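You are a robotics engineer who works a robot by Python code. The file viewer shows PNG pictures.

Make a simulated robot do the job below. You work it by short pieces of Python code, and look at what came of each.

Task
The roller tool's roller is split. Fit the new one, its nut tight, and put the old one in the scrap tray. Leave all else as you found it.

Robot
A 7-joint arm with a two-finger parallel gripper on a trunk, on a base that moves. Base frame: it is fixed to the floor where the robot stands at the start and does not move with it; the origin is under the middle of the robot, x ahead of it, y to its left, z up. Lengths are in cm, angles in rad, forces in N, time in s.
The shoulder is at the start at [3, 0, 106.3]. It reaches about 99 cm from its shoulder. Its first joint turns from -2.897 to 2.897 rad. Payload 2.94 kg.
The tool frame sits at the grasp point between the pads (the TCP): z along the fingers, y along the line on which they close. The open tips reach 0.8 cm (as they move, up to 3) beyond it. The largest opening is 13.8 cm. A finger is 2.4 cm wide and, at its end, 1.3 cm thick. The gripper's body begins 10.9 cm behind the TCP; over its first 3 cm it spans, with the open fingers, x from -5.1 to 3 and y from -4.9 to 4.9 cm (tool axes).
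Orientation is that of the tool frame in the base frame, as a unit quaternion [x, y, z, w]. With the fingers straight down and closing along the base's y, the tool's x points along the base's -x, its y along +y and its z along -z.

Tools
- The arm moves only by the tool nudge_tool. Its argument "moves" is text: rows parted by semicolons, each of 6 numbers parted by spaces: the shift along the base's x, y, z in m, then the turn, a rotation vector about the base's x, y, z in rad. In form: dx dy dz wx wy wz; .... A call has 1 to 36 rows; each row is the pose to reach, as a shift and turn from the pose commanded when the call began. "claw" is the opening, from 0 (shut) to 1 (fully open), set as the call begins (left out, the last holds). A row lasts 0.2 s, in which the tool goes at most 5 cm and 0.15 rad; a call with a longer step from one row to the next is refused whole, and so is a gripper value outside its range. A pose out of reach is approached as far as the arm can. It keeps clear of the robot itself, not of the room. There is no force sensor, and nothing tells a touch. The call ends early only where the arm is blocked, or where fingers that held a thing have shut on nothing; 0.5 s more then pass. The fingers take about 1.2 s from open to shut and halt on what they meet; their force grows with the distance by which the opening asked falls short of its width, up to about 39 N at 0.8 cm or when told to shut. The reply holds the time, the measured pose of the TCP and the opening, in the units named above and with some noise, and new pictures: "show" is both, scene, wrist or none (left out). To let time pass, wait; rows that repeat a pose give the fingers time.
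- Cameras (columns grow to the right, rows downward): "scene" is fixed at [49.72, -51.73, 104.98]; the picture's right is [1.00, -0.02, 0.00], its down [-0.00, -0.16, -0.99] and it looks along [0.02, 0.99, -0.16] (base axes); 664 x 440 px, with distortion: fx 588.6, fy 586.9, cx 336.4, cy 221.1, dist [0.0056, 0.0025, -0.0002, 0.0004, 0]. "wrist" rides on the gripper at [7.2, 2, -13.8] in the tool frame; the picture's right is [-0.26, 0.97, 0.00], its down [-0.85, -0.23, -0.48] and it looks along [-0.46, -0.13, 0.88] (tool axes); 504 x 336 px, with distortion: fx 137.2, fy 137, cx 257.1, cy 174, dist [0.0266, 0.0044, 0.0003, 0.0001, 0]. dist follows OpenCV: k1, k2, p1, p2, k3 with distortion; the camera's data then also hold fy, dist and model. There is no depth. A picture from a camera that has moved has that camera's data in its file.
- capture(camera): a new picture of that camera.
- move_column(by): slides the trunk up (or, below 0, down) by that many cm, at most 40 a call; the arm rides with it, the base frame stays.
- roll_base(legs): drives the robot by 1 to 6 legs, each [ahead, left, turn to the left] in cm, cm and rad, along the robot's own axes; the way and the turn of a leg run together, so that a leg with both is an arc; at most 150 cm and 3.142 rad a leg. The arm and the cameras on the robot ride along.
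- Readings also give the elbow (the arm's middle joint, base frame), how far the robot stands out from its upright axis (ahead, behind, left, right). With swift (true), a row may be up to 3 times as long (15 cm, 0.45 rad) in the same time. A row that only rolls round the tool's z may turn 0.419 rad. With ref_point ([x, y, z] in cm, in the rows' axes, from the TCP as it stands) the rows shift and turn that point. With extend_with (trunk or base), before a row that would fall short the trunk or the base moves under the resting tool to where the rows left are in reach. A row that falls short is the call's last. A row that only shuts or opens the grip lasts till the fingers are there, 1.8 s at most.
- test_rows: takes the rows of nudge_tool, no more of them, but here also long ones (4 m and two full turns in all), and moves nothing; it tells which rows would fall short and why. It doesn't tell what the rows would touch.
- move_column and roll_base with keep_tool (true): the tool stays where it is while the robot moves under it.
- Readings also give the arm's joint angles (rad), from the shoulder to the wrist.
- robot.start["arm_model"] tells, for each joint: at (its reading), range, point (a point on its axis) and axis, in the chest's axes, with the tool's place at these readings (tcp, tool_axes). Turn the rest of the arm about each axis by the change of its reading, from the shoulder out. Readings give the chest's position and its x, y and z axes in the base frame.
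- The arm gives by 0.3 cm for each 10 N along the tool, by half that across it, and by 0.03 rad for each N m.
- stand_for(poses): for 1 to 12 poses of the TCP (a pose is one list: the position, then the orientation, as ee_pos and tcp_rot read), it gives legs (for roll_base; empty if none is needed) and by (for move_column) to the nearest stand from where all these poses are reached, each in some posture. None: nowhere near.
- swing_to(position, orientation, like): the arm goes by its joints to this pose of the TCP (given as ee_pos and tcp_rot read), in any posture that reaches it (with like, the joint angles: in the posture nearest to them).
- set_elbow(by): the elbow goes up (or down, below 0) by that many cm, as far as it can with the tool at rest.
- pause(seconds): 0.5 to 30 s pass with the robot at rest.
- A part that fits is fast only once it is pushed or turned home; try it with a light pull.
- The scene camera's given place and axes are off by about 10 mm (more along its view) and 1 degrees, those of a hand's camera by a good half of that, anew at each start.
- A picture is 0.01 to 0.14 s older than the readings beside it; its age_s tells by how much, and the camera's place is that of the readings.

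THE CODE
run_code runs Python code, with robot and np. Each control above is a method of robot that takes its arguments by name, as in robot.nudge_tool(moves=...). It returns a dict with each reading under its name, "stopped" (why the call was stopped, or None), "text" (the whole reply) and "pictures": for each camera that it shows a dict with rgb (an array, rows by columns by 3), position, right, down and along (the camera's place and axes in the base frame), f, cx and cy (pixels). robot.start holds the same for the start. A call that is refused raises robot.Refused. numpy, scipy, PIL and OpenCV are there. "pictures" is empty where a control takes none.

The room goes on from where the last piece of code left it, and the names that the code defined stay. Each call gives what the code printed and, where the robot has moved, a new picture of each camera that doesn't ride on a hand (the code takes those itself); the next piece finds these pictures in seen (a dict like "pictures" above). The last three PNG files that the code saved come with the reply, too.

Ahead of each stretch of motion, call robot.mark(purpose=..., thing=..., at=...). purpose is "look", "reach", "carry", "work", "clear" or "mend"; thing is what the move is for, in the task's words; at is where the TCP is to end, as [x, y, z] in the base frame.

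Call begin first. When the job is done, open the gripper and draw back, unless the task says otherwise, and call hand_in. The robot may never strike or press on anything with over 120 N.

Request:
begin()

```text
The code runs in /workdir/runs/start0.
time_s: 0.0
ee_pos: [20.98, 34.34, 103.33]
tcp_rot: [0.015, 0.999, -0.039, -0.032]
finger_gap: 13.8
joint angles: [-0.686, 0.143, 0.428, 1.862, -0.037, 1.246, 1.157]
elbow: [8.37, 6.15, 141.51]
trunk travel left (down, up): [-28.3, 17.1]
robot x, y, heading: [0.11, -0.1, 0.003]
stands out: [28.3, 28.3, 44.2, 28.3]
chest position: [-0.05, -0.14, 106.31]
chest axes: [[1.0, 0.0, 0.0], [0.0, 1.0, 0.0], [0.0, 0.0, 1.0]]
at 0 s; pictures: scene
```

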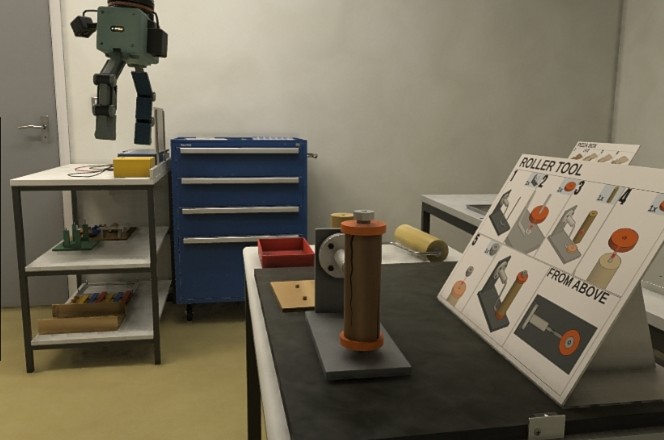

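```python
from PIL import Image
import cv2, json
print(robot.start.keys())
for k,v in robot.start.items():
    if k!='pictures': print(k, v)
for k,v in robot.start['pictures'].items():
    print(k, {a:b for a,b in v.items() if a!='rgb'})
s=robot.capture(camera='scene'); w=robot.capture(camera='wrist')
print(s['text']); print(w['text'])
S0=s['pictures']['scene']; W0=w['pictures']['wrist']
print({a:b for a,b in W0.items() if a!='rgb'})
def save(p,name,scale=2,crop=None):
    im=Image.fromarray(np.asarray(p['rgb'] if isinstance(p,dict) else p).astype(np.uint8))
    if crop: im=im.crop(crop)
    im=im.resize((int(im.width*scale),int(im.height*scale)),Image.LANCZOS)
    im.save(name)
save(S0,'a.png',5,(430,130,664,410))
save(S0,'b.png',5,(240,190,460,400))
save(W0,'c.png',2.5)
```

```text
dict_keys(['stopped', 'text', 'time_s', 'ee_pos', 'tcp_rot', 'finger_gap', 'joint angles', 'elbow', 'trunk travel left (down, up)', 'robot x, y, heading', 'stands out', 'chest position', 'chest axes', 'pictures', 'arm_model'])
stopped None
text time_s: 0.0
ee_pos: [20.98, 34.34, 103.33]
tcp_rot: [0.015, 0.999, -0.039, -0.032]
finger_gap: 13.8
joint angles: [-0.686, 0.143, 0.428, 1.862, -0.037, 1.246, 1.157]
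elbow: [8.37, 6.15, 141.51]
trunk travel left (down, up): [-28.3, 17.1]
robot x, y, heading: [0.11, -0.1, 0.003]
stands out: [28.3, 28.3, 44.2, 28.3]
chest position: [-0.05, -0.14, 106.31]
chest axes: [[1.0, 0.0, 0.0], [0.0, 1.0, 0.0], [0.0, 0.0, 1.0]]
time_s 0.0
ee_pos [20.98, 34.34, 103.33]
tcp_rot [0.015, 0.999, -0.039, -0.032]
finger_gap 13.8
joint angles [-0.686, 0.143, 0.428, 1.862, -0.037, 1.246, 1.157]
elbow [8.37, 6.15, 141.51]
trunk travel left (down, up) [-28.3, 17.1]
robot x, y, heading [0.11, -0.1, 0.003]
stands out [28.3, 28.3, 44.2, 28.3]
chest position [-0.05, -0.14, 106.31]
chest axes [[1.0, 0.0, 0.0], [0.0, 1.0, 0.0], [0.0, 0.0, 1.0]]
arm_model {'at': [-0.68626, 0.14364, 0.42778, 1.86227, -0.03735, 1.24651, 1.15715], 'range': [[-2.86234, 2.86234], [-1.46608, 2.05949], [-2.56563, 2.56563], [0.03491, 2.56563], [-2.86234, 2.86234], [-2.00713, 2.00713], [-3.00197, 3.00197]], 'point': [[3.0, 0.0, -14.0], [3.0, 0.0, 0.0], [4.2, 0.98, 10.69], [8.47, 6.32, 35.18], [13.56, 16.76, 33.72], [22.69, 36.47, 23.98], [22.23, 35.93, 17.01]], 'axis': [[0.0, 0.0, -1.0], [-0.6337, 0.7736, 0.0], [0.1108, 0.0907, 0.9897], [-0.8942, 0.4437, 0.0594], [0.3836, 0.8279, -0.4091], [-0.9022, 0.4305, 0.0253], [-0.0646, -0.0769, -0.9949]], 'slides': [False, False, False, False, False, False, False], 'tcp': [20.93, 34.38, -3.08], 'tool_axes': [[-0.9975, 0.0327, 0.0623], [0.0278, 0.9965, -0.0788], [-0.0646, -0.0769, -0.9949]]}
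scene {'position': array([ 49.72, -51.73, 104.98]), 'right': array([ 0.9998, -0.0221,  0.    ]), 'down': array([-0.0036, -0.1608, -0.987 ]), 'along': array([ 0.0219,  0.9867, -0.1609]), 'f': 588.6, 'cx': 336.4, 'cy': 221.1, 'fy': 586.9, 'dist': array([ 0.0056,  0.0025, -0.0002,  0.0004,  0.    ]), 'model': 'radial', 'age_s': 0.045}
wrist {'position': array([ 14.67,  37.75, 117.11]), 'right': array([ 0.2892,  0.9527, -0.094 ]), 'down': array([ 0.8708, -0.221 ,  0.4391]), 'along': array([ 0.3976, -0.2087, -0.8935]), 'f': 137.2, 'cx': 257.1, 'cy': 174.0, 'fy': 137.0, 'dist': array([0.0266, 0.0044, 0.0003, 0.0001, 0.    ]), 'model': 'radial', 'age_s': 0.045}
taken
taken
{'position': array([ 14.67,  37.75, 117.11]), 'right': array([ 0.2892,  0.9527, -0.094 ]), 'down': array([ 0.8708, -0.221 ,  0.4391]), 'along': array([ 0.3976, -0.2087, -0.8935]), 'f': 137.2, 'cx': 257.1, 'cy': 174.0, 'fy': 137.0, 'dist': array([0.0266, 0.0044, 0.0003, 0.0001, 0.    ]), 'model': 'radial', 'age_s': 0.045}
at 0 s; pictures: a.png, b.png, c.png
```

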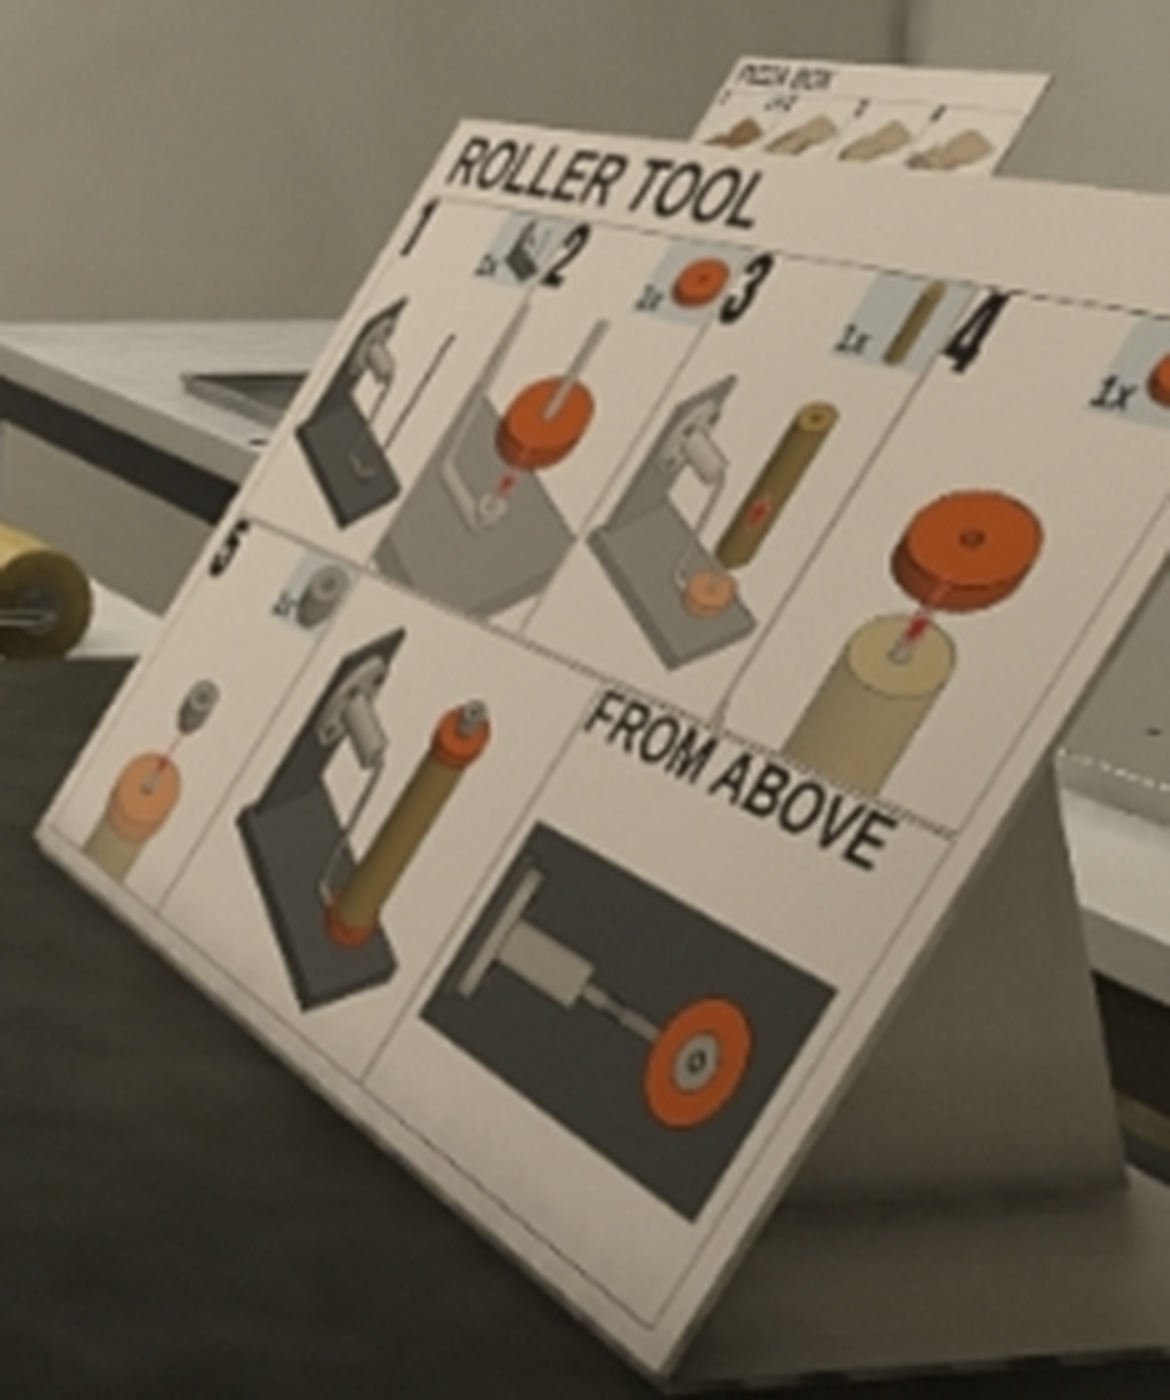

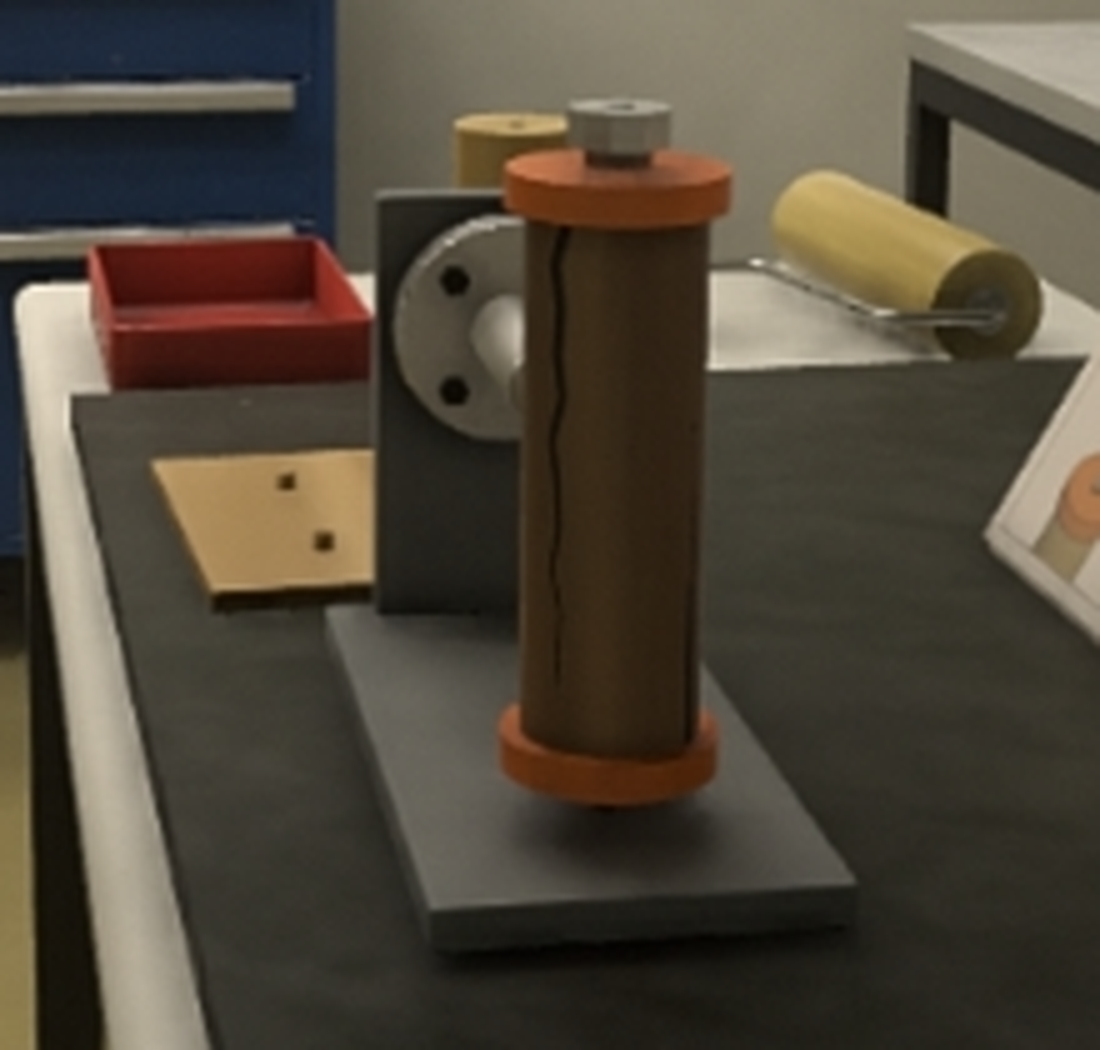

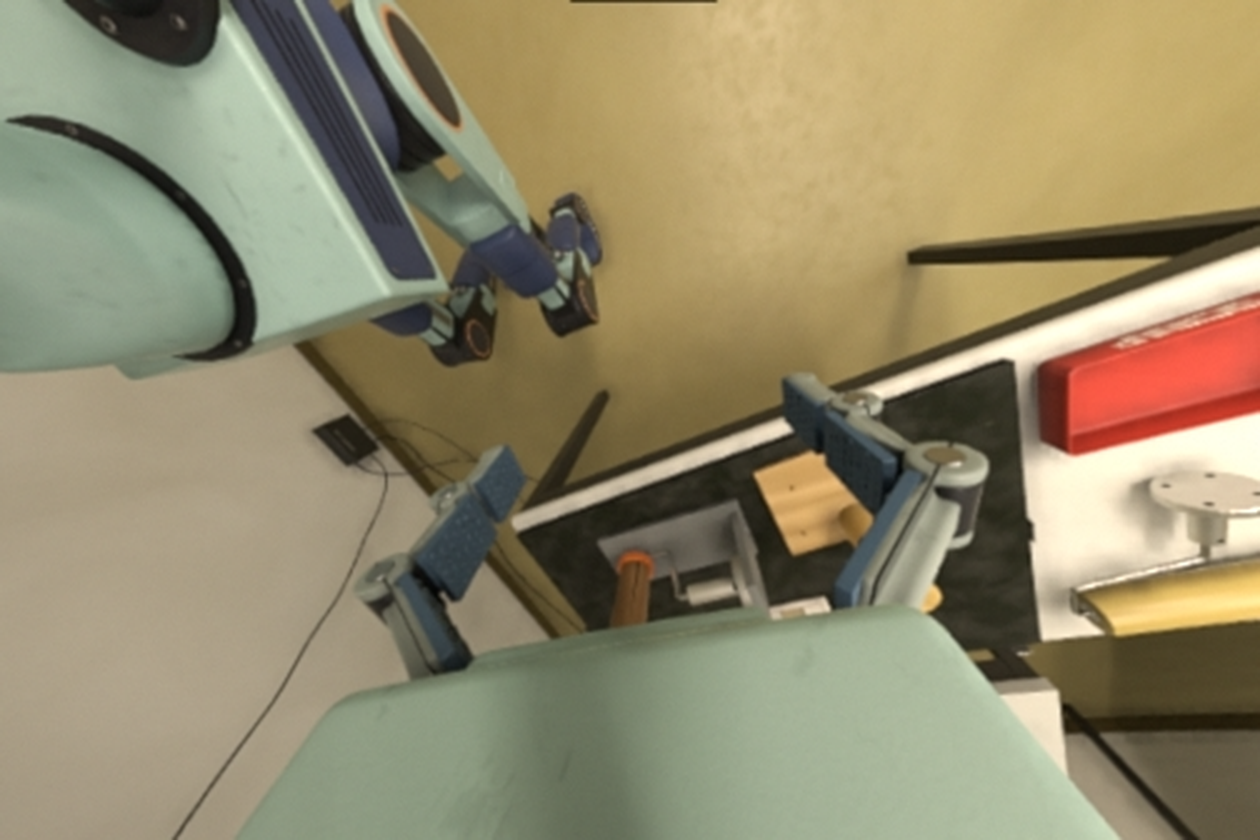

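```python
from scipy.spatial.transform import Rotation as Rot
from scipy.optimize import least_squares
from PIL import ImageDraw
def K(p): return np.array([[p['f'],0,p['cx']],[0,p['fy'],p['cy']],[0,0,1.]])
def Rc(p): return np.array([p['right'],p['down'],p['along']],float)
def ray(p,u,v):
    n=cv2.undistortPoints(np.array([[[u,v]]],float),K(p),np.array(p['dist'],float))[0,0]
    d=Rc(p).T@np.array([n[0],n[1],1.]); return np.array(p['position'],float),d/np.linalg.norm(d)
def proj(p,X):
    X=np.atleast_2d(np.array(X,float)); c=(X-p['position'])@Rc(p).T
    uv,_=cv2.projectPoints(c.reshape(-1,1,3),np.zeros(3),np.zeros(3),K(p),np.array(p['dist'],float)); return uv[:,0]
def onz(p,u,v,z):
    o,d=ray(p,u,v); return o+d*(z-o[2])/d[2]
def ony(p,u,v,y):
    o,d=ray(p,u,v); return o+d*(y-o[1])/d[1]
def tri(*obs):
    A=np.zeros((3,3));b=np.zeros(3);rs=[]
    for p,u,v in obs:
        o,d=ray(p,u,v);M=np.eye(3)-np.outer(d,d);A+=M;b+=M@o;rs.append((o,M))
    X=np.linalg.solve(A,b); return X,[round(float(np.linalg.norm(M@(X-o))),2) for o,M in rs]
def avg(cam,n=8):
    ps=[robot.capture(camera=cam)['pictures'][cam] for i in range(n)]
    p=dict(ps[-1]); p['rgb']=np.mean([q['rgb'].astype(float) for q in ps],0)
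    for k in ['position','right','down','along']: p[k]=np.mean([q[k] for q in ps],0)
    return p
def show(p,name,crop=None,scale=4,grid=10,gain=1.0,pts=None,gamma=1.0):
    a=np.asarray(p['rgb'] if isinstance(p,dict) else p).astype(float)
    a=np.clip(255*(a*gain/255)**gamma,0,255).astype(np.uint8)
    im=Image.fromarray(a)
    if crop is None: crop=(0,0,im.width,im.height)
    im=im.crop(crop); im=im.resize((int(im.width*scale),int(im.height*scale)),Image.BICUBIC)
    d=ImageDraw.Draw(im)
    if grid:
        for u in range((crop[0]//grid+1)*grid,crop[2],grid):
            x=(u+.5-crop[0])*scale; d.line([(x,0),(x,8)],fill=(0,255,255)); d.text((x+2,8),str(u),fill=(0,255,255))
            for v in range((crop[1]//grid+1)*grid,crop[3],grid):
                y=(v+.5-crop[1])*scale; d.ellipse([x-1,y-1,x+1,y+1],fill=(0,255,255))
        for v in range((crop[1]//grid+1)*grid,crop[3],grid):
            y=(v+.5-crop[1])*scale; d.line([(0,y),(8,y)],fill=(0,255,255)); d.text((10,y-5),str(v),fill=(0,255,255))
    if pts is not None:
        for u,v in pts:
            x=(u+.5-crop[0])*scale;y=(v+.5-crop[1])*scale; d.ellipse([x-1.5,y-1.5,x+1.5,y+1.5],fill=(0,255,0))
    im.save(name)
S0=avg('scene',12); W0=avg('wrist',12)
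print(W0['position'])
show(S0,'a.png',(320,200,400,260),14,gain=1.3)
show(W0,'b.png',(220,160,400,270),7)
show(W0,'c.png',(380,90,504,270),6)
```

```text
[ 14.67  37.75 117.11]
at 0 s; pictures: a.png, b.png, c.png
```

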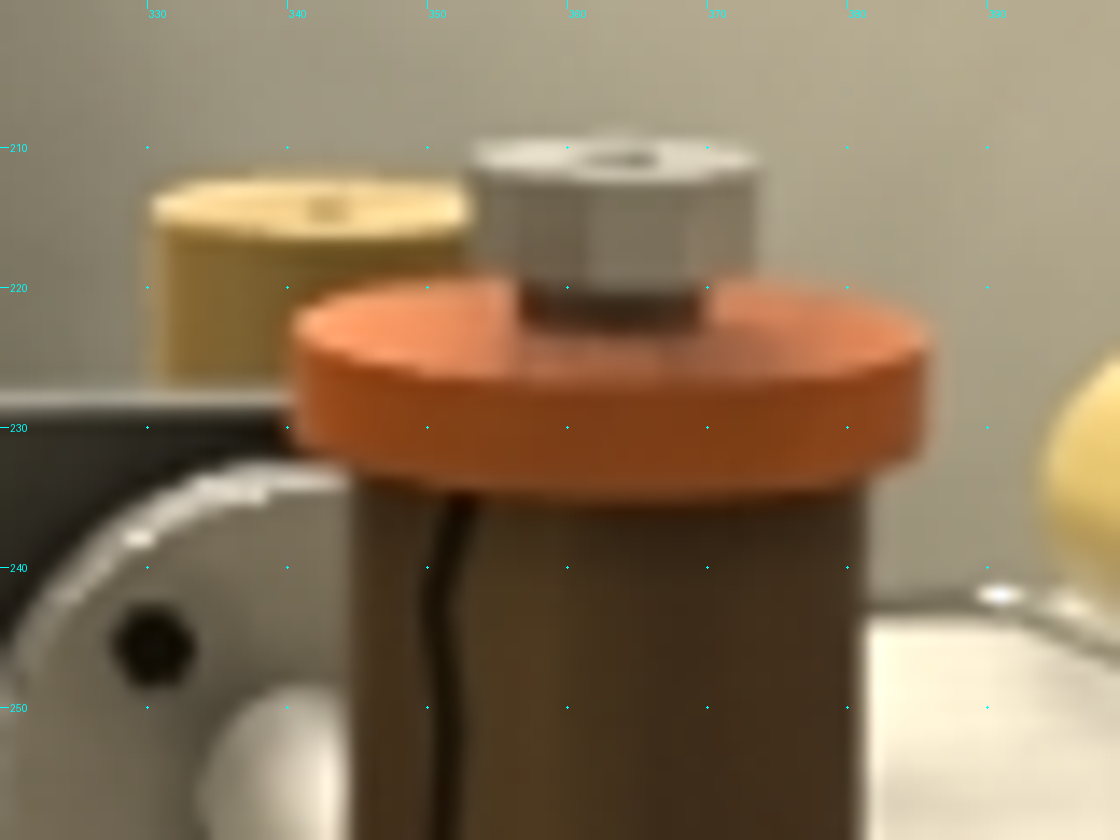

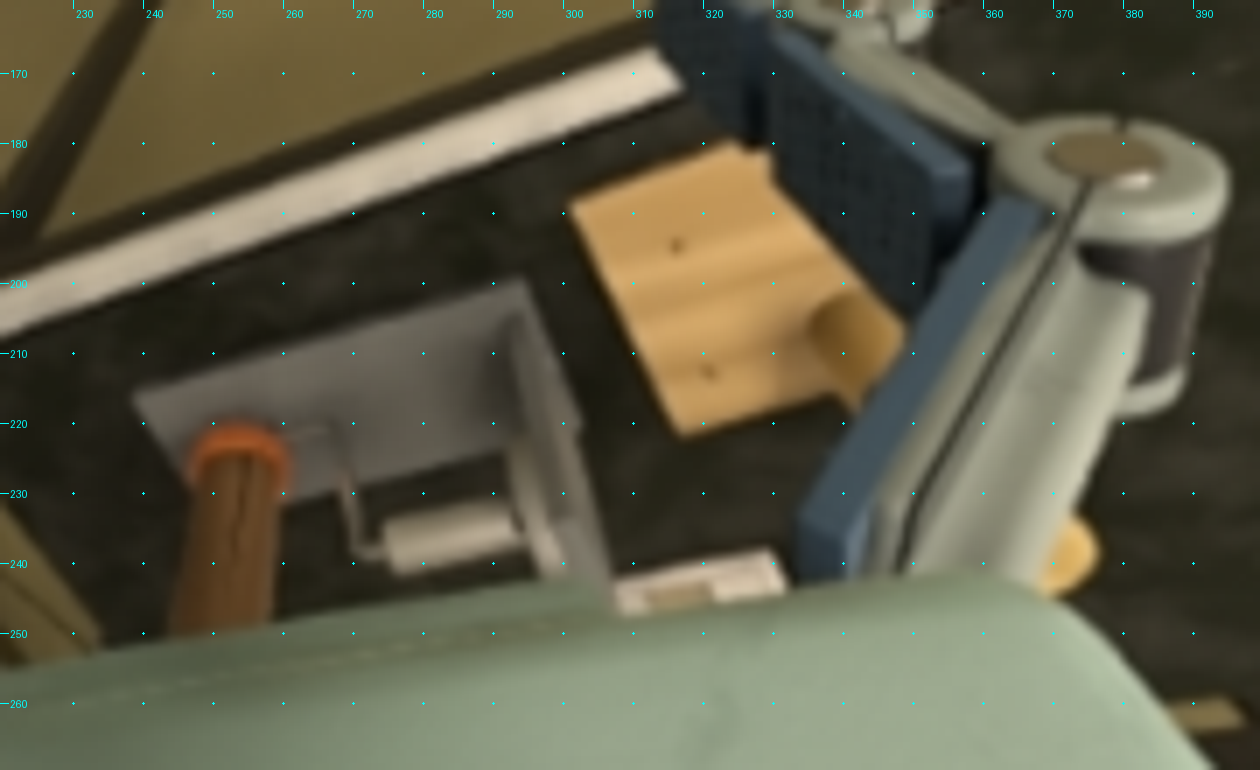

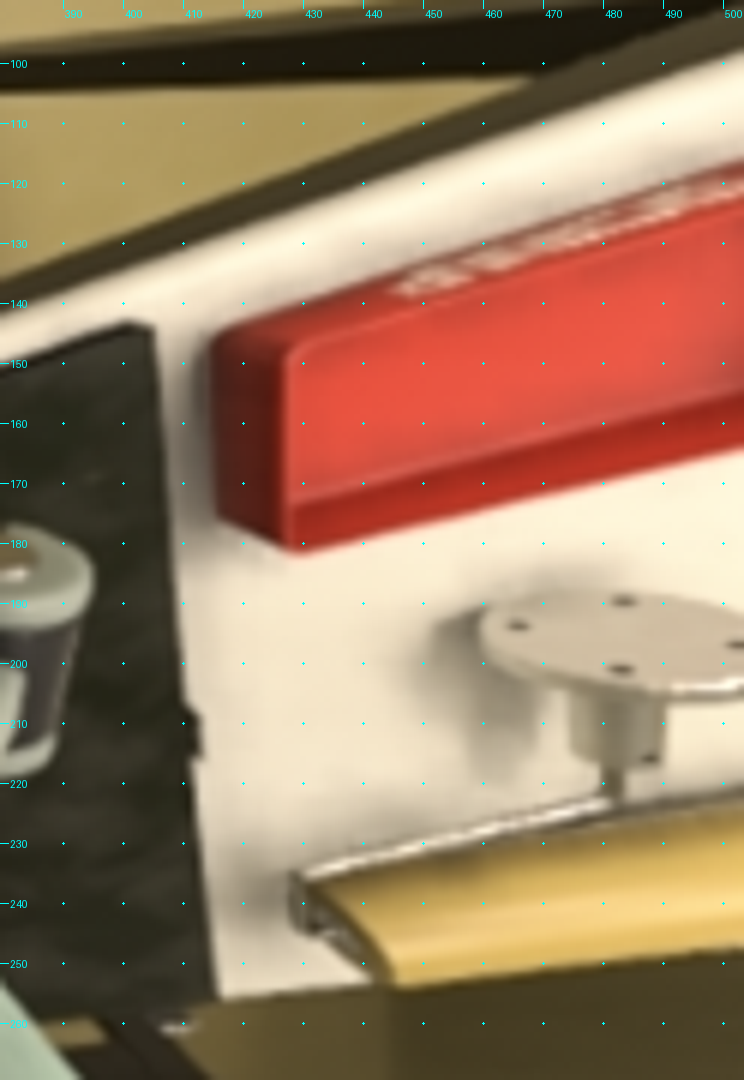

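```python
show(S0,'a.png',(240,225,340,325),11,gain=1.4)
show(S0,'b.png',(295,295,425,395),9,gain=2.0)
show(S0,'c.png',(60,0,200,150),7,gain=1.6)
```

```text
at 0 s; pictures: a.png, b.png, c.png
```

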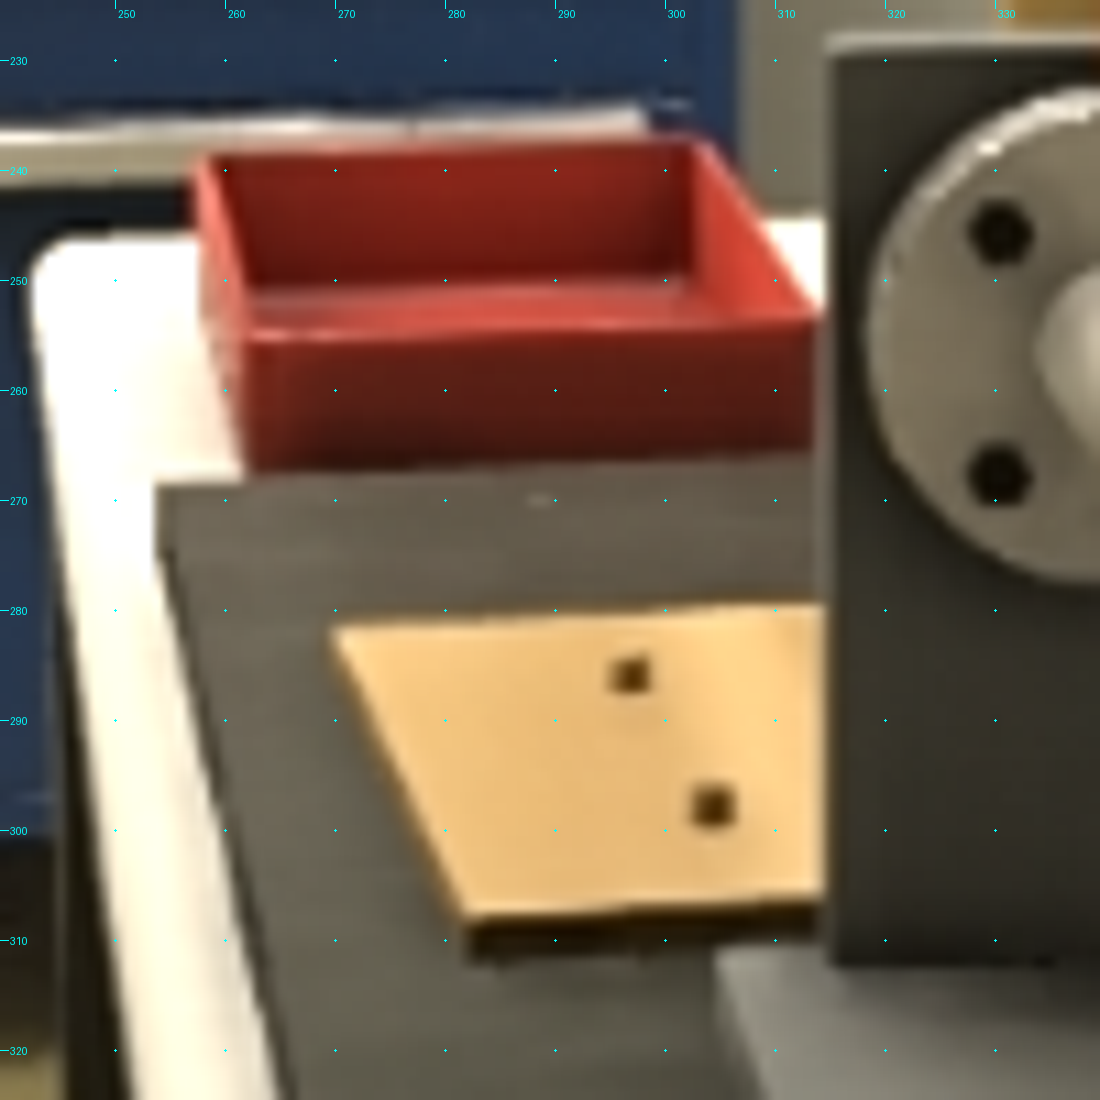

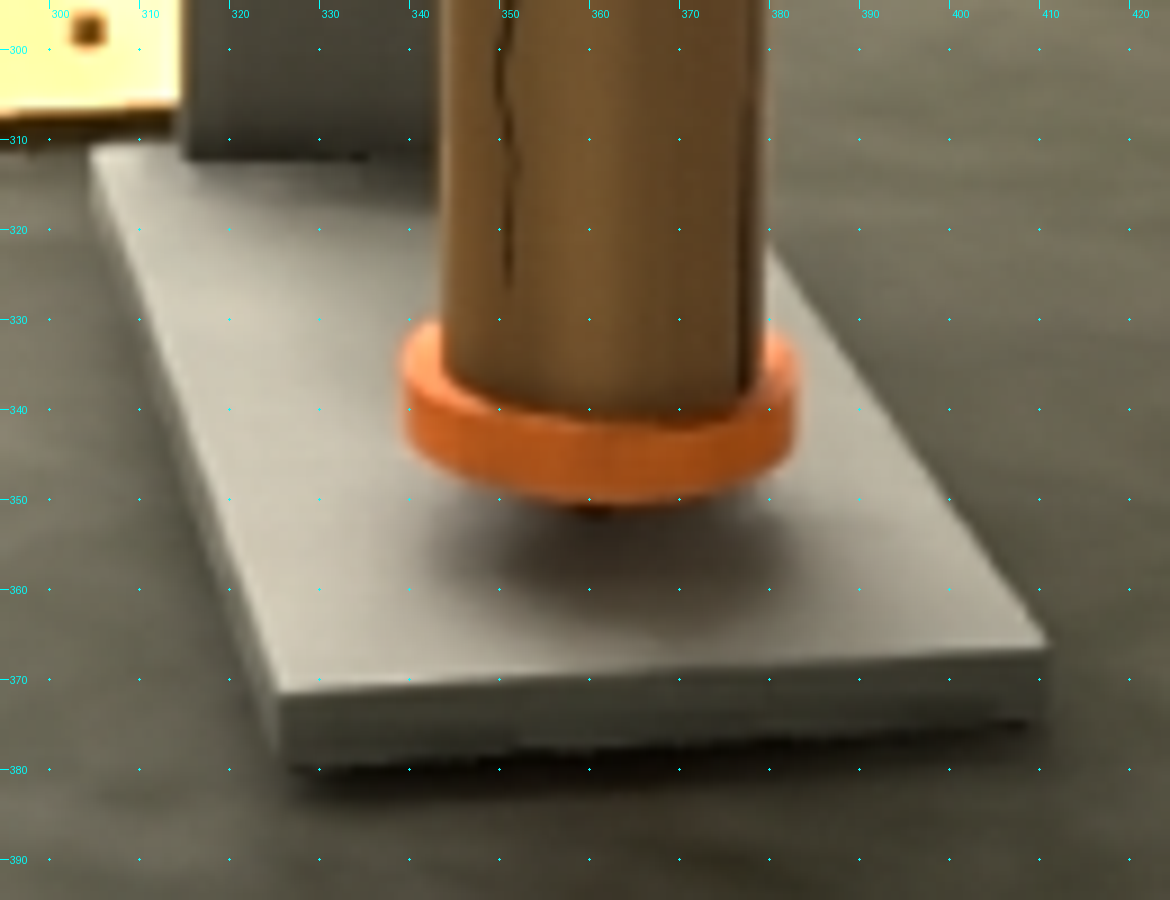

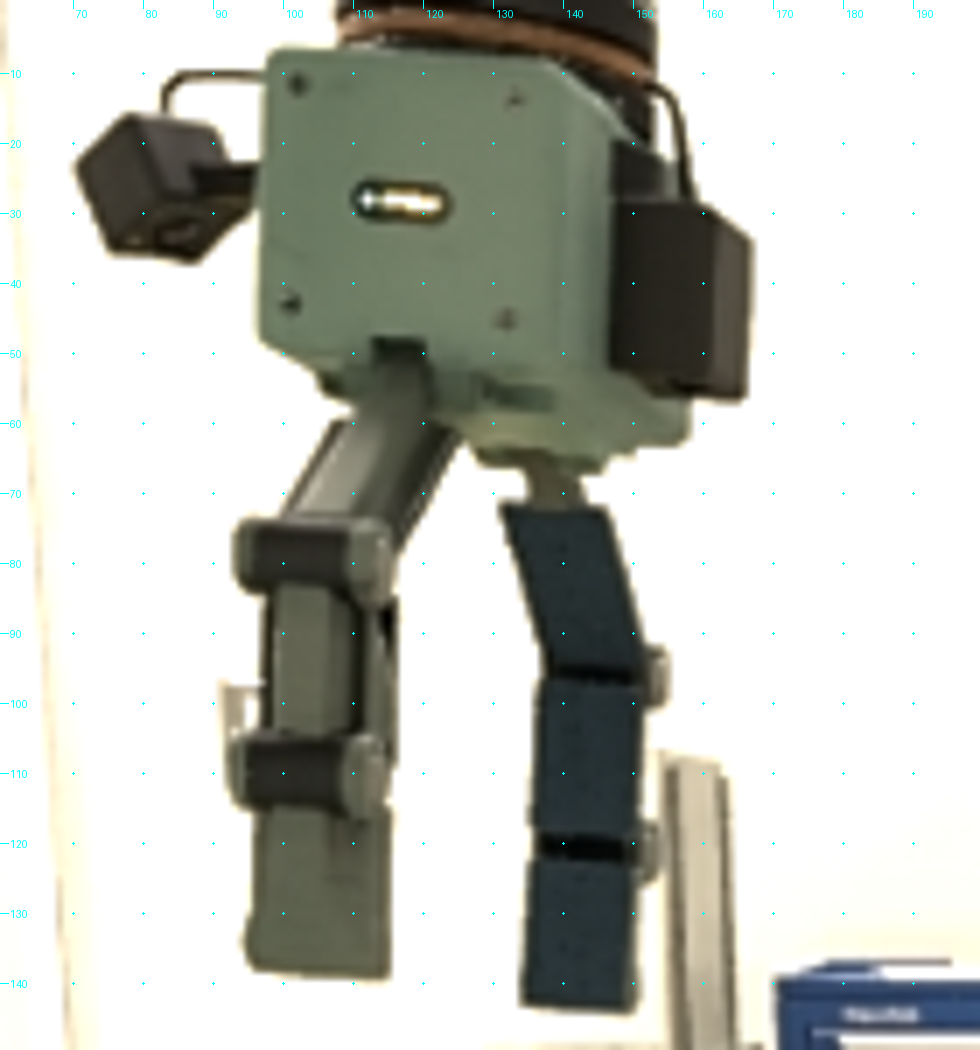

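```python
np.set_printoptions(precision=2,suppress=True,linewidth=150)
M={'board near-left':((281.5,307.7),(301,189)),
'board far-left':((269.3,281.7),(325,179.7)),
'peg near':((304.3,298),(316.2,194.5)),
'base near-left':((325.3,371.3),(238.3,216)),
'base far-left':((304.3,310.8),(294.5,198.8)),
'tray top near-left':((262,255),(427.5,148)),
'tray top near-right':((313.7,253.3),(427.5,181.5)),
'mat far-left':((253.6,268.4),(405,144)),
'lowcap':((361.3,338),(253.7,225.5)),
'newtop':((342.5,214.3),(370,239)),
}
for k,(a,b) in M.items(): print(k,*tri((S0,*a),(W0,*b)))
print(proj(S0,robot.start['ee_pos']))
R=Rot.from_quat(robot.start['tcp_rot']).as_matrix(); p=np.array(robot.start['ee_pos'])
for sy in (-1,1):
  for sx in (-1,1): print(sx,sy,proj(S0,p+R@[1.2*sx,6.9*sy,0.8]),proj(W0,p+R@[1.2*sx,6.9*sy,0.8]))
```

```text
board near-left [42.69 41.17 75.39] [0.13, 0.13]
board far-left [39.83 48.65 77.6 ] [0.42, 0.42]
peg near [46.17 45.81 75.52] [0.27, 0.27]
base near-left [49.68 15.14 75.6 ] [0.24, 0.24]
base far-left [46.36 38.33 75.62] [0.33, 0.33]
tray top near-left [36.27 73.27 77.11] [0.12, 0.12]
tray top near-right [47.31 75.35 76.82] [0.32, 0.32]
mat far-left [34.79 70.09 74.93] [0.11, 0.11]
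lowcap [54.22 20.58 77.57] [0.42, 0.42]
newtop [53.11 54.6  88.77] [0.16, 0.16]
[[123.04 136.99]]
-1 -1 [[112.75 140.51]] [[206.65 192.92]]
1 -1 [[ 94.58 139.34]] [[197.98 177.27]]
-1 1 [[146.88 145.33]] [[316.43 167.44]]
1 1 [[131.45 144.34]] [[314.99 148.01]]
at 0 s; pictures: none, as the robot has not moved
```

```python
for uv in [(257.3,238.3),(303,236.7),(262,255),(313.7,253.3)]: print('tray',onz(S0,*uv,77))
for n,uv in dict(nuttop=(363.5,210.8),captop=(363.2,223),capbot=(363,231.3),lowtop=(361.3,335)).items(): print(n,ony(S0,*uv,20.6))
for uv in [(243,250),(250,315),(262,439)]: print('table edge',onz(S0,*uv,73.5))
for uv in [(437,297),(563,405)]: print('card bottom',onz(S0,*uv,74.8))
print('upright top',ony(S0,315,228,37))
AM=robot.start['arm_model']
q_at=np.array(AM['at']);PT=np.array(AM['point']);AX=np.array(AM['axis']);AX/=np.linalg.norm(AX,axis=1)[:,None];RG=np.array(AM['range'])
print(np.array(AM['tool_axes']),R.T)
def fk(q,chest=(0,0,106.3),hd=0,full=False):
    Rr=np.eye(3);t=np.zeros(3);js=[]
    for i in range(7):
        js.append(Rr@PT[i]+t)
        Ri=Rot.from_rotvec(AX[i]*(q[i]-q_at[i])).as_matrix()
        t=t+Rr@(PT[i]-Ri@PT[i]);Rr=Rr@Ri
    H=Rot.from_euler('z',hd).as_matrix()
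    p=H@(Rr@np.array(AM['tcp'])+t)+chest; Ro=H@Rr@np.array(AM['tool_axes']).T
    if full: return p,Ro,np.array(js)@H.T+chest
    return p,Ro
print(fk(np.zeros(7),full=True))
DOWN=np.diag([-1.,1,-1])
def ori(yaw,tilt=0):  # tilt>0: fingers point toward the tool's -x side (ahead at yaw 0)
    return Rot.from_euler('z',yaw).as_matrix()@Rot.from_euler('y',-tilt).as_matrix()@DOWN
def ik(p,Ro,q0,chest,hd=0):
    def f(q):
        a,b=fk(q,chest,hd); return np.r_[a-p,30*Rot.from_matrix(b@Ro.T).as_rotvec(),0.05*(q-q0)]
    r=least_squares(f,np.clip(q0,RG[:,0]+.01,RG[:,1]-.01),bounds=(RG[:,0],RG[:,1])); return r.x,round(np.linalg.norm(r.fun[:6]),2)
for by in (0,20,30,40):
  for cz in (106.3,):
    ch=(0,by,cz); print(ch)
    q0=np.array([0,.5,0,1.4,0,1.2,0])
    for n,p_,Ro in [('nut',(54.2,20.6,96.5),ori(0)),('high',(54.2,20.6,112),ori(0)),('peg',(46,46,79),ori(0)),('new',(53,54.6,88),ori(0)),('newhi',(53,54.6,108),ori(0)),('tilt',(54.2,20.6,110),ori(0,.7))]:
        print(' ',n,*ik(np.array(p_),Ro,q0,ch))
    print('  trayA',*ik(np.array([41,80,78]),ori(-np.pi/2+.14,-.87),np.array([-1,.8,0,1.2,0,.8,2.]),ch))
    print('  trayB',*ik(np.array([40,89,78]),ori(np.pi/2+.14,-.6),np.array([-1,.8,0,1.2,0,.8,0.]),ch))
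```

```text
tray [33.13 93.45 77.  ]
tray [44.5  95.35 77.  ]
tray [36.28 74.13 77.  ]
tray [47.53 75.61 77.  ]
nuttop [54.7  20.6  94.47]
captop [54.67 20.6  92.93]
capbot [54.65 20.6  91.88]
lowtop [54.53 20.6  78.28]
table edge [29.14 95.87 73.5 ]
table edge [37.33 43.48 73.5 ]
table edge [43.4  3.8 73.5]
card bottom [69.83 48.92 74.8 ]
card bottom [75.74  7.89 74.8 ]
upright top [48.42 37.   89.45]
[[-1.    0.03  0.06]
 [ 0.03  1.   -0.08]
 [-0.06 -0.08 -0.99]] [[-1.    0.03  0.06]
 [ 0.03  1.   -0.08]
 [-0.07 -0.08 -0.99]]
(array([  3.  ,   0.01, 204.49]), array([[ 1.,  0.,  0.],
       [-0.,  1.,  0.],
       [-0., -0.,  1.]]), array([[  3.  ,   0.  ,  92.3 ],
       [  3.  ,   0.  , 106.3 ],
       [  3.  ,  -0.  , 117.1 ],
       [  6.43,   0.  , 142.3 ],
       [  3.  ,  -0.  , 153.49],
       [  3.  ,   0.  , 177.3 ],
       [  3.01,   0.01, 184.3 ]]))
(0, 0, 106.3)
  nut [-0.35  0.56  0.05  1.44 -0.03  1.14  0.4 ] 0.0
  high [-0.34  0.5   0.07  1.09 -0.03  1.56  0.4 ] 0.0
  peg [-0.82  1.   -0.01  1.17  0.01  0.98  0.82] 0.0
  new [-0.85  1.36 -0.2   0.19  0.2   1.54  0.81] 2.41
  newhi [-0.86  1.09 -0.27  0.19  0.25  1.73  0.8 ] 6.17
  tilt [-0.37  0.08  0.19  1.92 -0.64  0.63  0.98] 0.0
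  trayA [-0.95  1.63  0.22  0.19  0.58  0.75  1.99] 1.33
  trayB [-1.24  1.5   0.15  0.19 -0.45  1.34 -0.48] 29.09
(0, 20, 106.3)
  nut [-0.01  0.45  0.    1.61 -0.    1.08  0.01] 0.0
  high [-0.01  0.36  0.    1.29 -0.    1.49  0.01] 0.0
  peg [-0.55  0.7  -0.01  1.77  0.01  0.67  0.54] 0.0
  new [-0.59  0.81  0.02  1.26 -0.02  1.08  0.62] 0.0
  newhi [-0.58  0.7   0.05  0.87 -0.03  1.58  0.62] 0.0
  tilt [-0.   -0.08  0.01  2.09 -0.02  0.44  0.04] 0.0
  trayA [-0.26  1.26  0.83  1.44  0.17  0.25  1.71] 0.0
  trayB [-1.2   1.51 -0.08  0.19 -0.24  1.62 -0.57] 15.14
(0, 30, 106.3)
  nut [ 0.16  0.47 -0.03  1.58  0.02  1.09 -0.19] 0.0
  high [ 0.15  0.39 -0.04  1.25  0.02  1.5  -0.19] 0.0
  peg [-0.36  0.62 -0.01  1.94  0.01  0.58  0.35] 0.0
  new [-0.44  0.67  0.03  1.51 -0.02  0.96  0.47] 0.0
  newhi [-0.41  0.51  0.08  1.18 -0.04  1.45  0.48] 0.0
  tilt [ 0.09 -0.05 -0.17  2.05  0.36  0.48 -0.53] 0.0
  trayA [0.03 1.23 0.92 1.72 0.05 0.19 1.68] 0.0
  trayB [-1.15  1.53 -0.08  0.19 -0.26  1.74 -0.62] 8.27
(0, 40, 106.3)
  nut [ 0.33  0.54 -0.05  1.46  0.03  1.14 -0.38] 0.0
  high [ 0.32  0.48 -0.07  1.11  0.03  1.55 -0.38] 0.0
  peg [-0.14  0.58 -0.    2.03  0.    0.54  0.14] 0.0
  new [-0.27  0.58  0.03  1.67 -0.02  0.89  0.3 ] 0.0
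  newhi [-0.23  0.4   0.07  1.36 -0.03  1.39  0.3 ] 0.0
  tilt [ 0.33  0.06 -0.2   1.93  0.62  0.61 -0.95] 0.0
  trayA [0.3  1.21 0.95 1.91 0.01 0.22 1.58] 0.0
  trayB [-1.1   1.56 -0.29  0.19 -0.08  1.84 -0.69] 1.51
at 0 s; pictures: none, as the robot has not moved
```

```python
robot.mark(purpose='reach',thing='the roller tool\'s nut',at=[21,59.3,103.3])
r=robot.roll_base(legs=[[0,25,0]]); print(r['text'])
LOG=[dict(p=np.array(robot.start['ee_pos']),q=np.array(robot.start['tcp_rot']),gap=13.8,S=S0,W=W0)]
def snap(r,n=6):
    d=dict(p=np.array(r['ee_pos']),q=np.array(r['tcp_rot']),gap=r['finger_gap'],j=np.array(r['joint angles']),S=avg('scene',n),W=avg('wrist',n)); LOG.append(d); print('snap',len(LOG)-1); return d
d=snap(r)
show(d['W'],'a.png',scale=2.5,grid=20)
print(robot.capture(camera='wrist').keys())
```

```text
time_s: 2.9
ee_pos: [21.1, 59.32, 103.2]
tcp_rot: [0.016, 0.999, -0.04, -0.032]
finger_gap: 13.8
joint angles: [-0.686, 0.145, 0.428, 1.862, -0.038, 1.246, 1.157]
elbow: [8.49, 31.46, 141.37]
trunk travel left (down, up): [-28.3, 17.1]
robot x, y, heading: [-0.14, 24.9, -0.004]
stands out: [28.3, 28.3, 44.2, 28.3]
chest position: [0.15, 25.04, 106.3]
chest axes: [[1.0, -0.0031, 0.0], [0.0031, 1.0, 0.0001], [0.0, -0.0001, 1.0]]
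snap 1
dict_keys(['stopped', 'text', 'taken', 'pictures'])
at 3 s; pictures: scene, a.png
```

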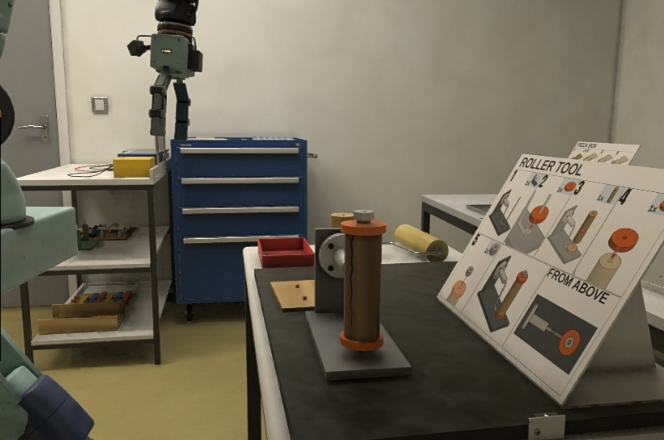

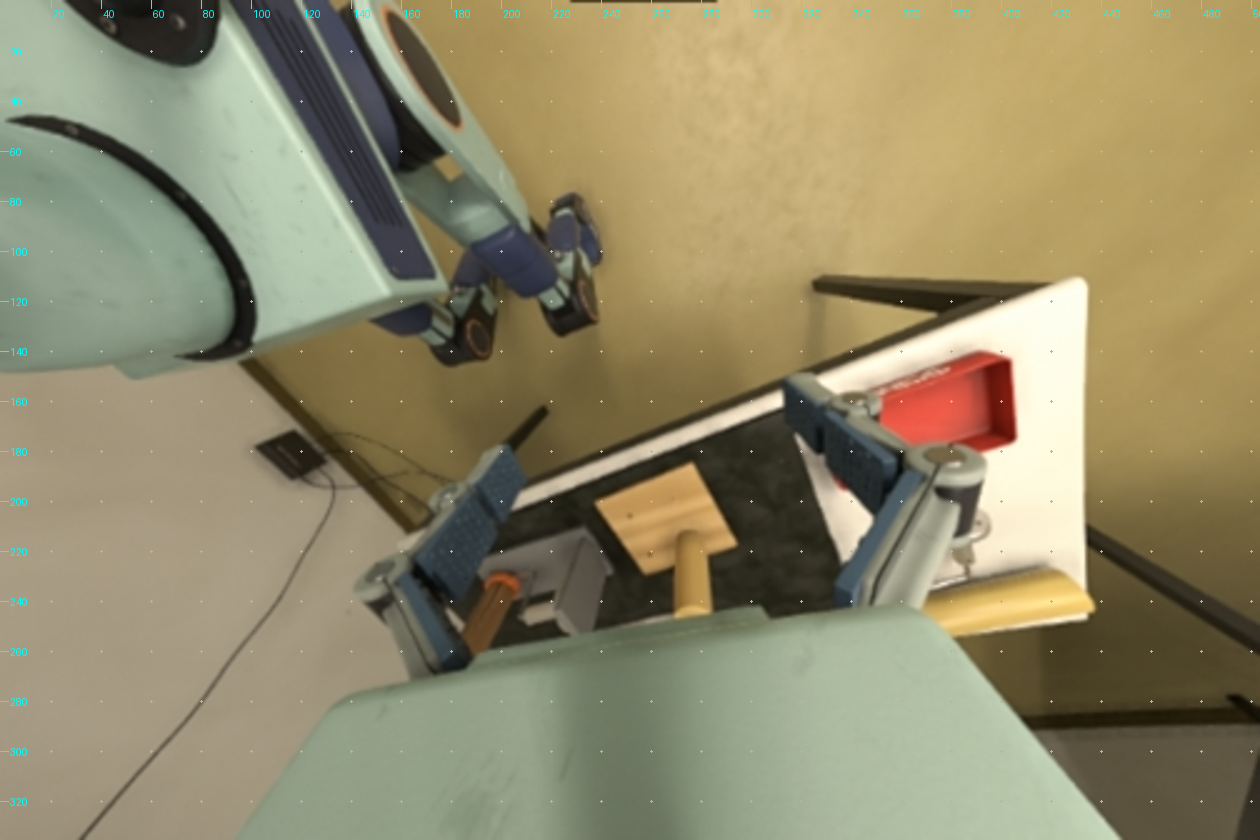

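```python
CP=np.array(r['ee_pos'],float); CR=Rot.from_quat(r['tcp_rot']).as_matrix()
def rows_txt(poses):
    out=[]
    for p,Rm in poses:
        w=Rot.from_matrix(Rm@CR.T).as_rotvec()
        out.append(' '.join('%.5f'%x for x in np.r_[(p-CP)/100,w]))
    return '; '.join(out)
def profile(total,ramp=2,ein=True,eout=True):
    # steps (each <=1) that add up to total, easing in and out
    n=1
    while True:
        v=np.ones(n)
        for i in range(n):
            if ein: v[i]=min(v[i],(i+1)/(ramp+1))
            if eout: v[i]=min(v[i],(n-i)/(ramp+1))
        if v.sum()>=total: return np.cumsum(v)/v.sum()
        n+=1
def sample(fn,v=4.0,w=0.14,ramp=2,N=400,**k):
    ss=np.linspace(0,1,N+1);P=[fn(s) for s in ss]
    vv=v if callable(v) else (lambda s:v)
    c=[max(np.linalg.norm(P[i+1][0]-P[i][0])/vv(ss[i]),Rot.from_matrix(P[i+1][1]@P[i][1].T).magnitude()/w,1e-9) for i in range(N)]
    c=np.r_[0,np.cumsum(c)]
    return [fn(np.interp(f*c[-1],c,ss)) for f in profile(c[-1],ramp,**k)]
def line(p,Rm=None,**k):
    p=np.array(p,float);p0=CP.copy();R0=CR.copy()
    wv=np.zeros(3) if Rm is None else Rot.from_matrix(Rm@R0.T).as_rotvec()
    return sample(lambda s:(p0+s*(p-p0),Rot.from_rotvec(s*wv).as_matrix()@R0),**k)
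def yaw_of(Rm): return np.arctan2(-Rm[0,1],Rm[1,1])
def run(poses,claw=None,quiet=False,**k):
    global CP,CR,r
    assert len(poses)<=36,len(poses)
    a=dict(moves=rows_txt(poses),**k)
    if claw is not None: a['claw']=float(claw)
    r=robot.nudge_tool(**a)
    CP,CR=poses[-1][0].copy(),poses[-1][1].copy()
    Rm=Rot.from_quat(r['tcp_rot']).as_matrix()
    print('rows',len(poses),'t',r['time_s'],'stopped',r['stopped'],'pos',r['ee_pos'],'err',np.array(r['ee_pos'])-CP,'roterr(mrad)',1000*Rot.from_matrix(Rm@CR.T).as_rotvec(),'yaw %.1f'%np.degrees(yaw_of(Rm)),'gap',r['finger_gap'],'j',r['joint angles'],'chest',r['chest position'])
    if r['stopped']: print(r['text'])
    return r
def test(poses): print(robot.test_rows(moves=rows_txt(poses))['text'])
D=np.radians
path=line([54.5,20.6,102],ori(D(-172.8)))
print([round(np.degrees(yaw_of(x[1]))) for x in path])
p0=CP.copy();R0=CR.copy();tiltv=Rot.from_matrix(R0@ori(0).T).as_rotvec()
def f1(s,yaw=D(-172.8)):
    return p0+s*(np.array([54.5,20.6,102])-p0)+np.array([0,0,2.0])*np.sin(np.pi*s), Rot.from_rotvec(tiltv*max(0,1-2*s)).as_matrix()@ori(yaw*s)
path=sample(f1); print(len(path)); test(path)
```

```text
[-4, -9, -17, -25, -33, -41, -48, -56, -64, -72, -80, -87, -95, -103, -111, -118, -126, -134, -142, -150, -157, -165, -170, -173]
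24
every row is in reach
at 3 s; pictures: scene
```

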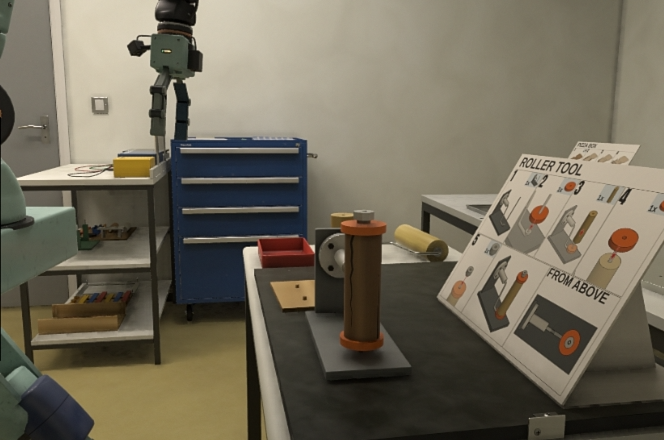

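```python
robot.mark(purpose='reach',thing='the nut',at=[54.5,20.6,96.5])
pm=np.array([47.5,28.7,103.0])
def f1(s): return p0+s*(pm-p0), Rot.from_rotvec(tiltv*(1-s)).as_matrix()@ori(D(-90)*s)
run(sample(f1),claw=0.33)
d=snap(r)
show(d['W'],'a.png',scale=2.5,grid=20)
show(d['S'],'b.png',(230,0,400,240),scale=5,gain=1.4)
```

```text
rows 14 t 6.1 stopped None pos [47.58, 28.63, 103.05] err [ 0.08 -0.07  0.05] roterr(mrad) [ 0.   -2.83  2.83] yaw -89.8 gap 4.61 j [-0.161, 0.215, -0.087, 1.758, 0.023, 1.168, 1.632] chest [0.15, 25.07, 106.3]
snap 2
at 6 s; pictures: scene, a.png, b.png
```

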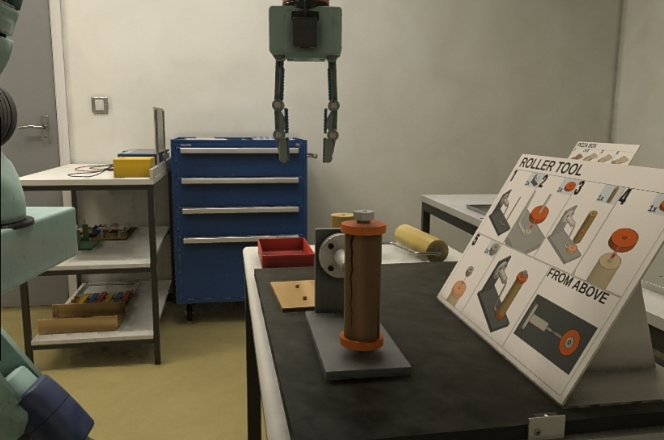

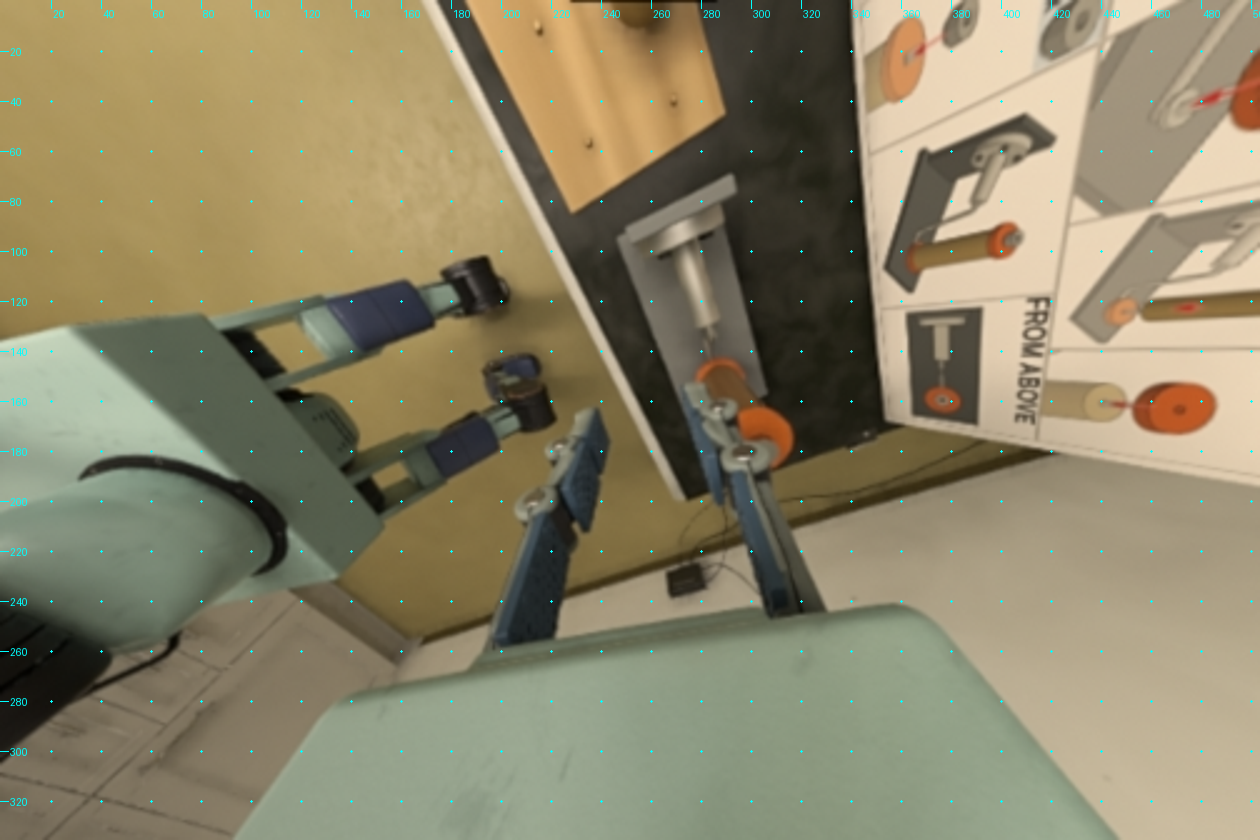

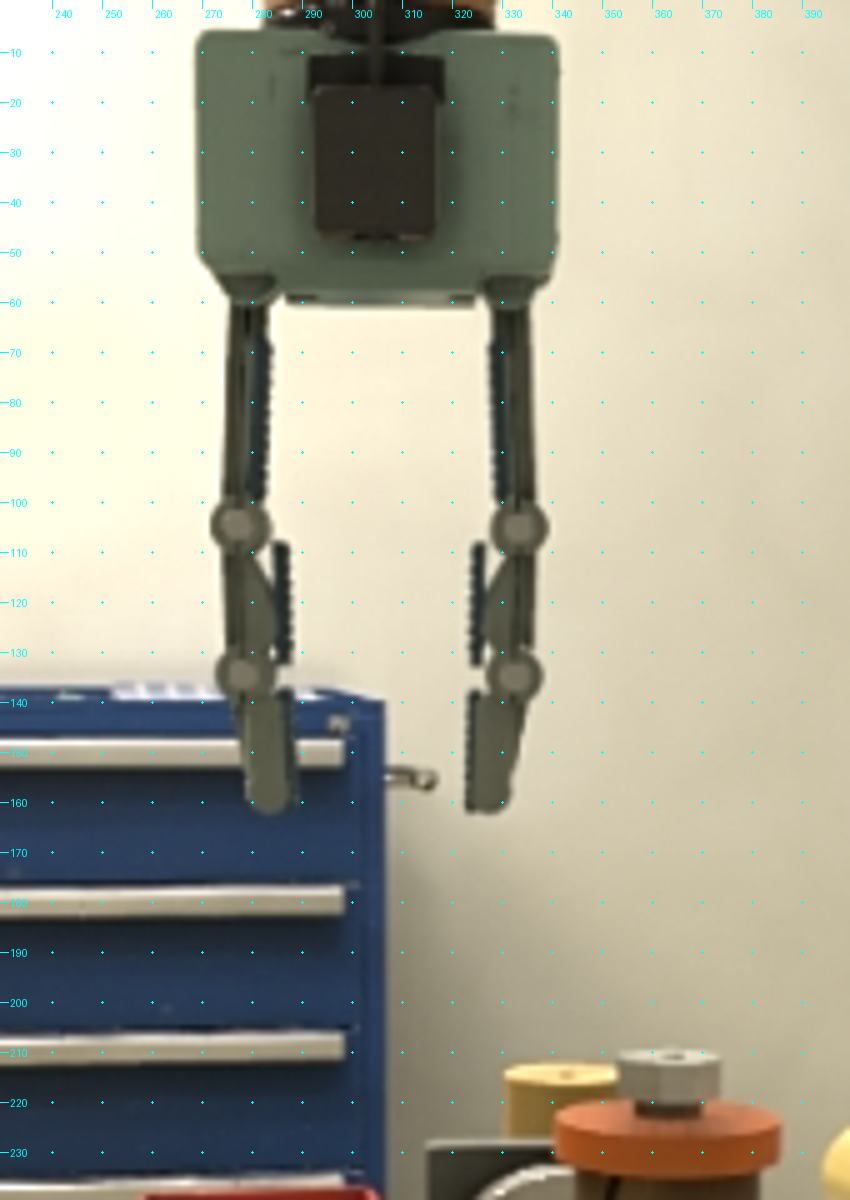

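```python
show(LOG[1]['W'],'a.png',(180,170,310,265),scale=9)
show(LOG[2]['W'],'b.png',(195,0,325,110),scale=9)
show(LOG[2]['W'],'c.png',(205,120,365,225),scale=8)
print(proj(S0,d['p']+[0,0,-3]))
```

```text
[[307.61 162.08]]
at 6 s; pictures: a.png, b.png, c.png
```

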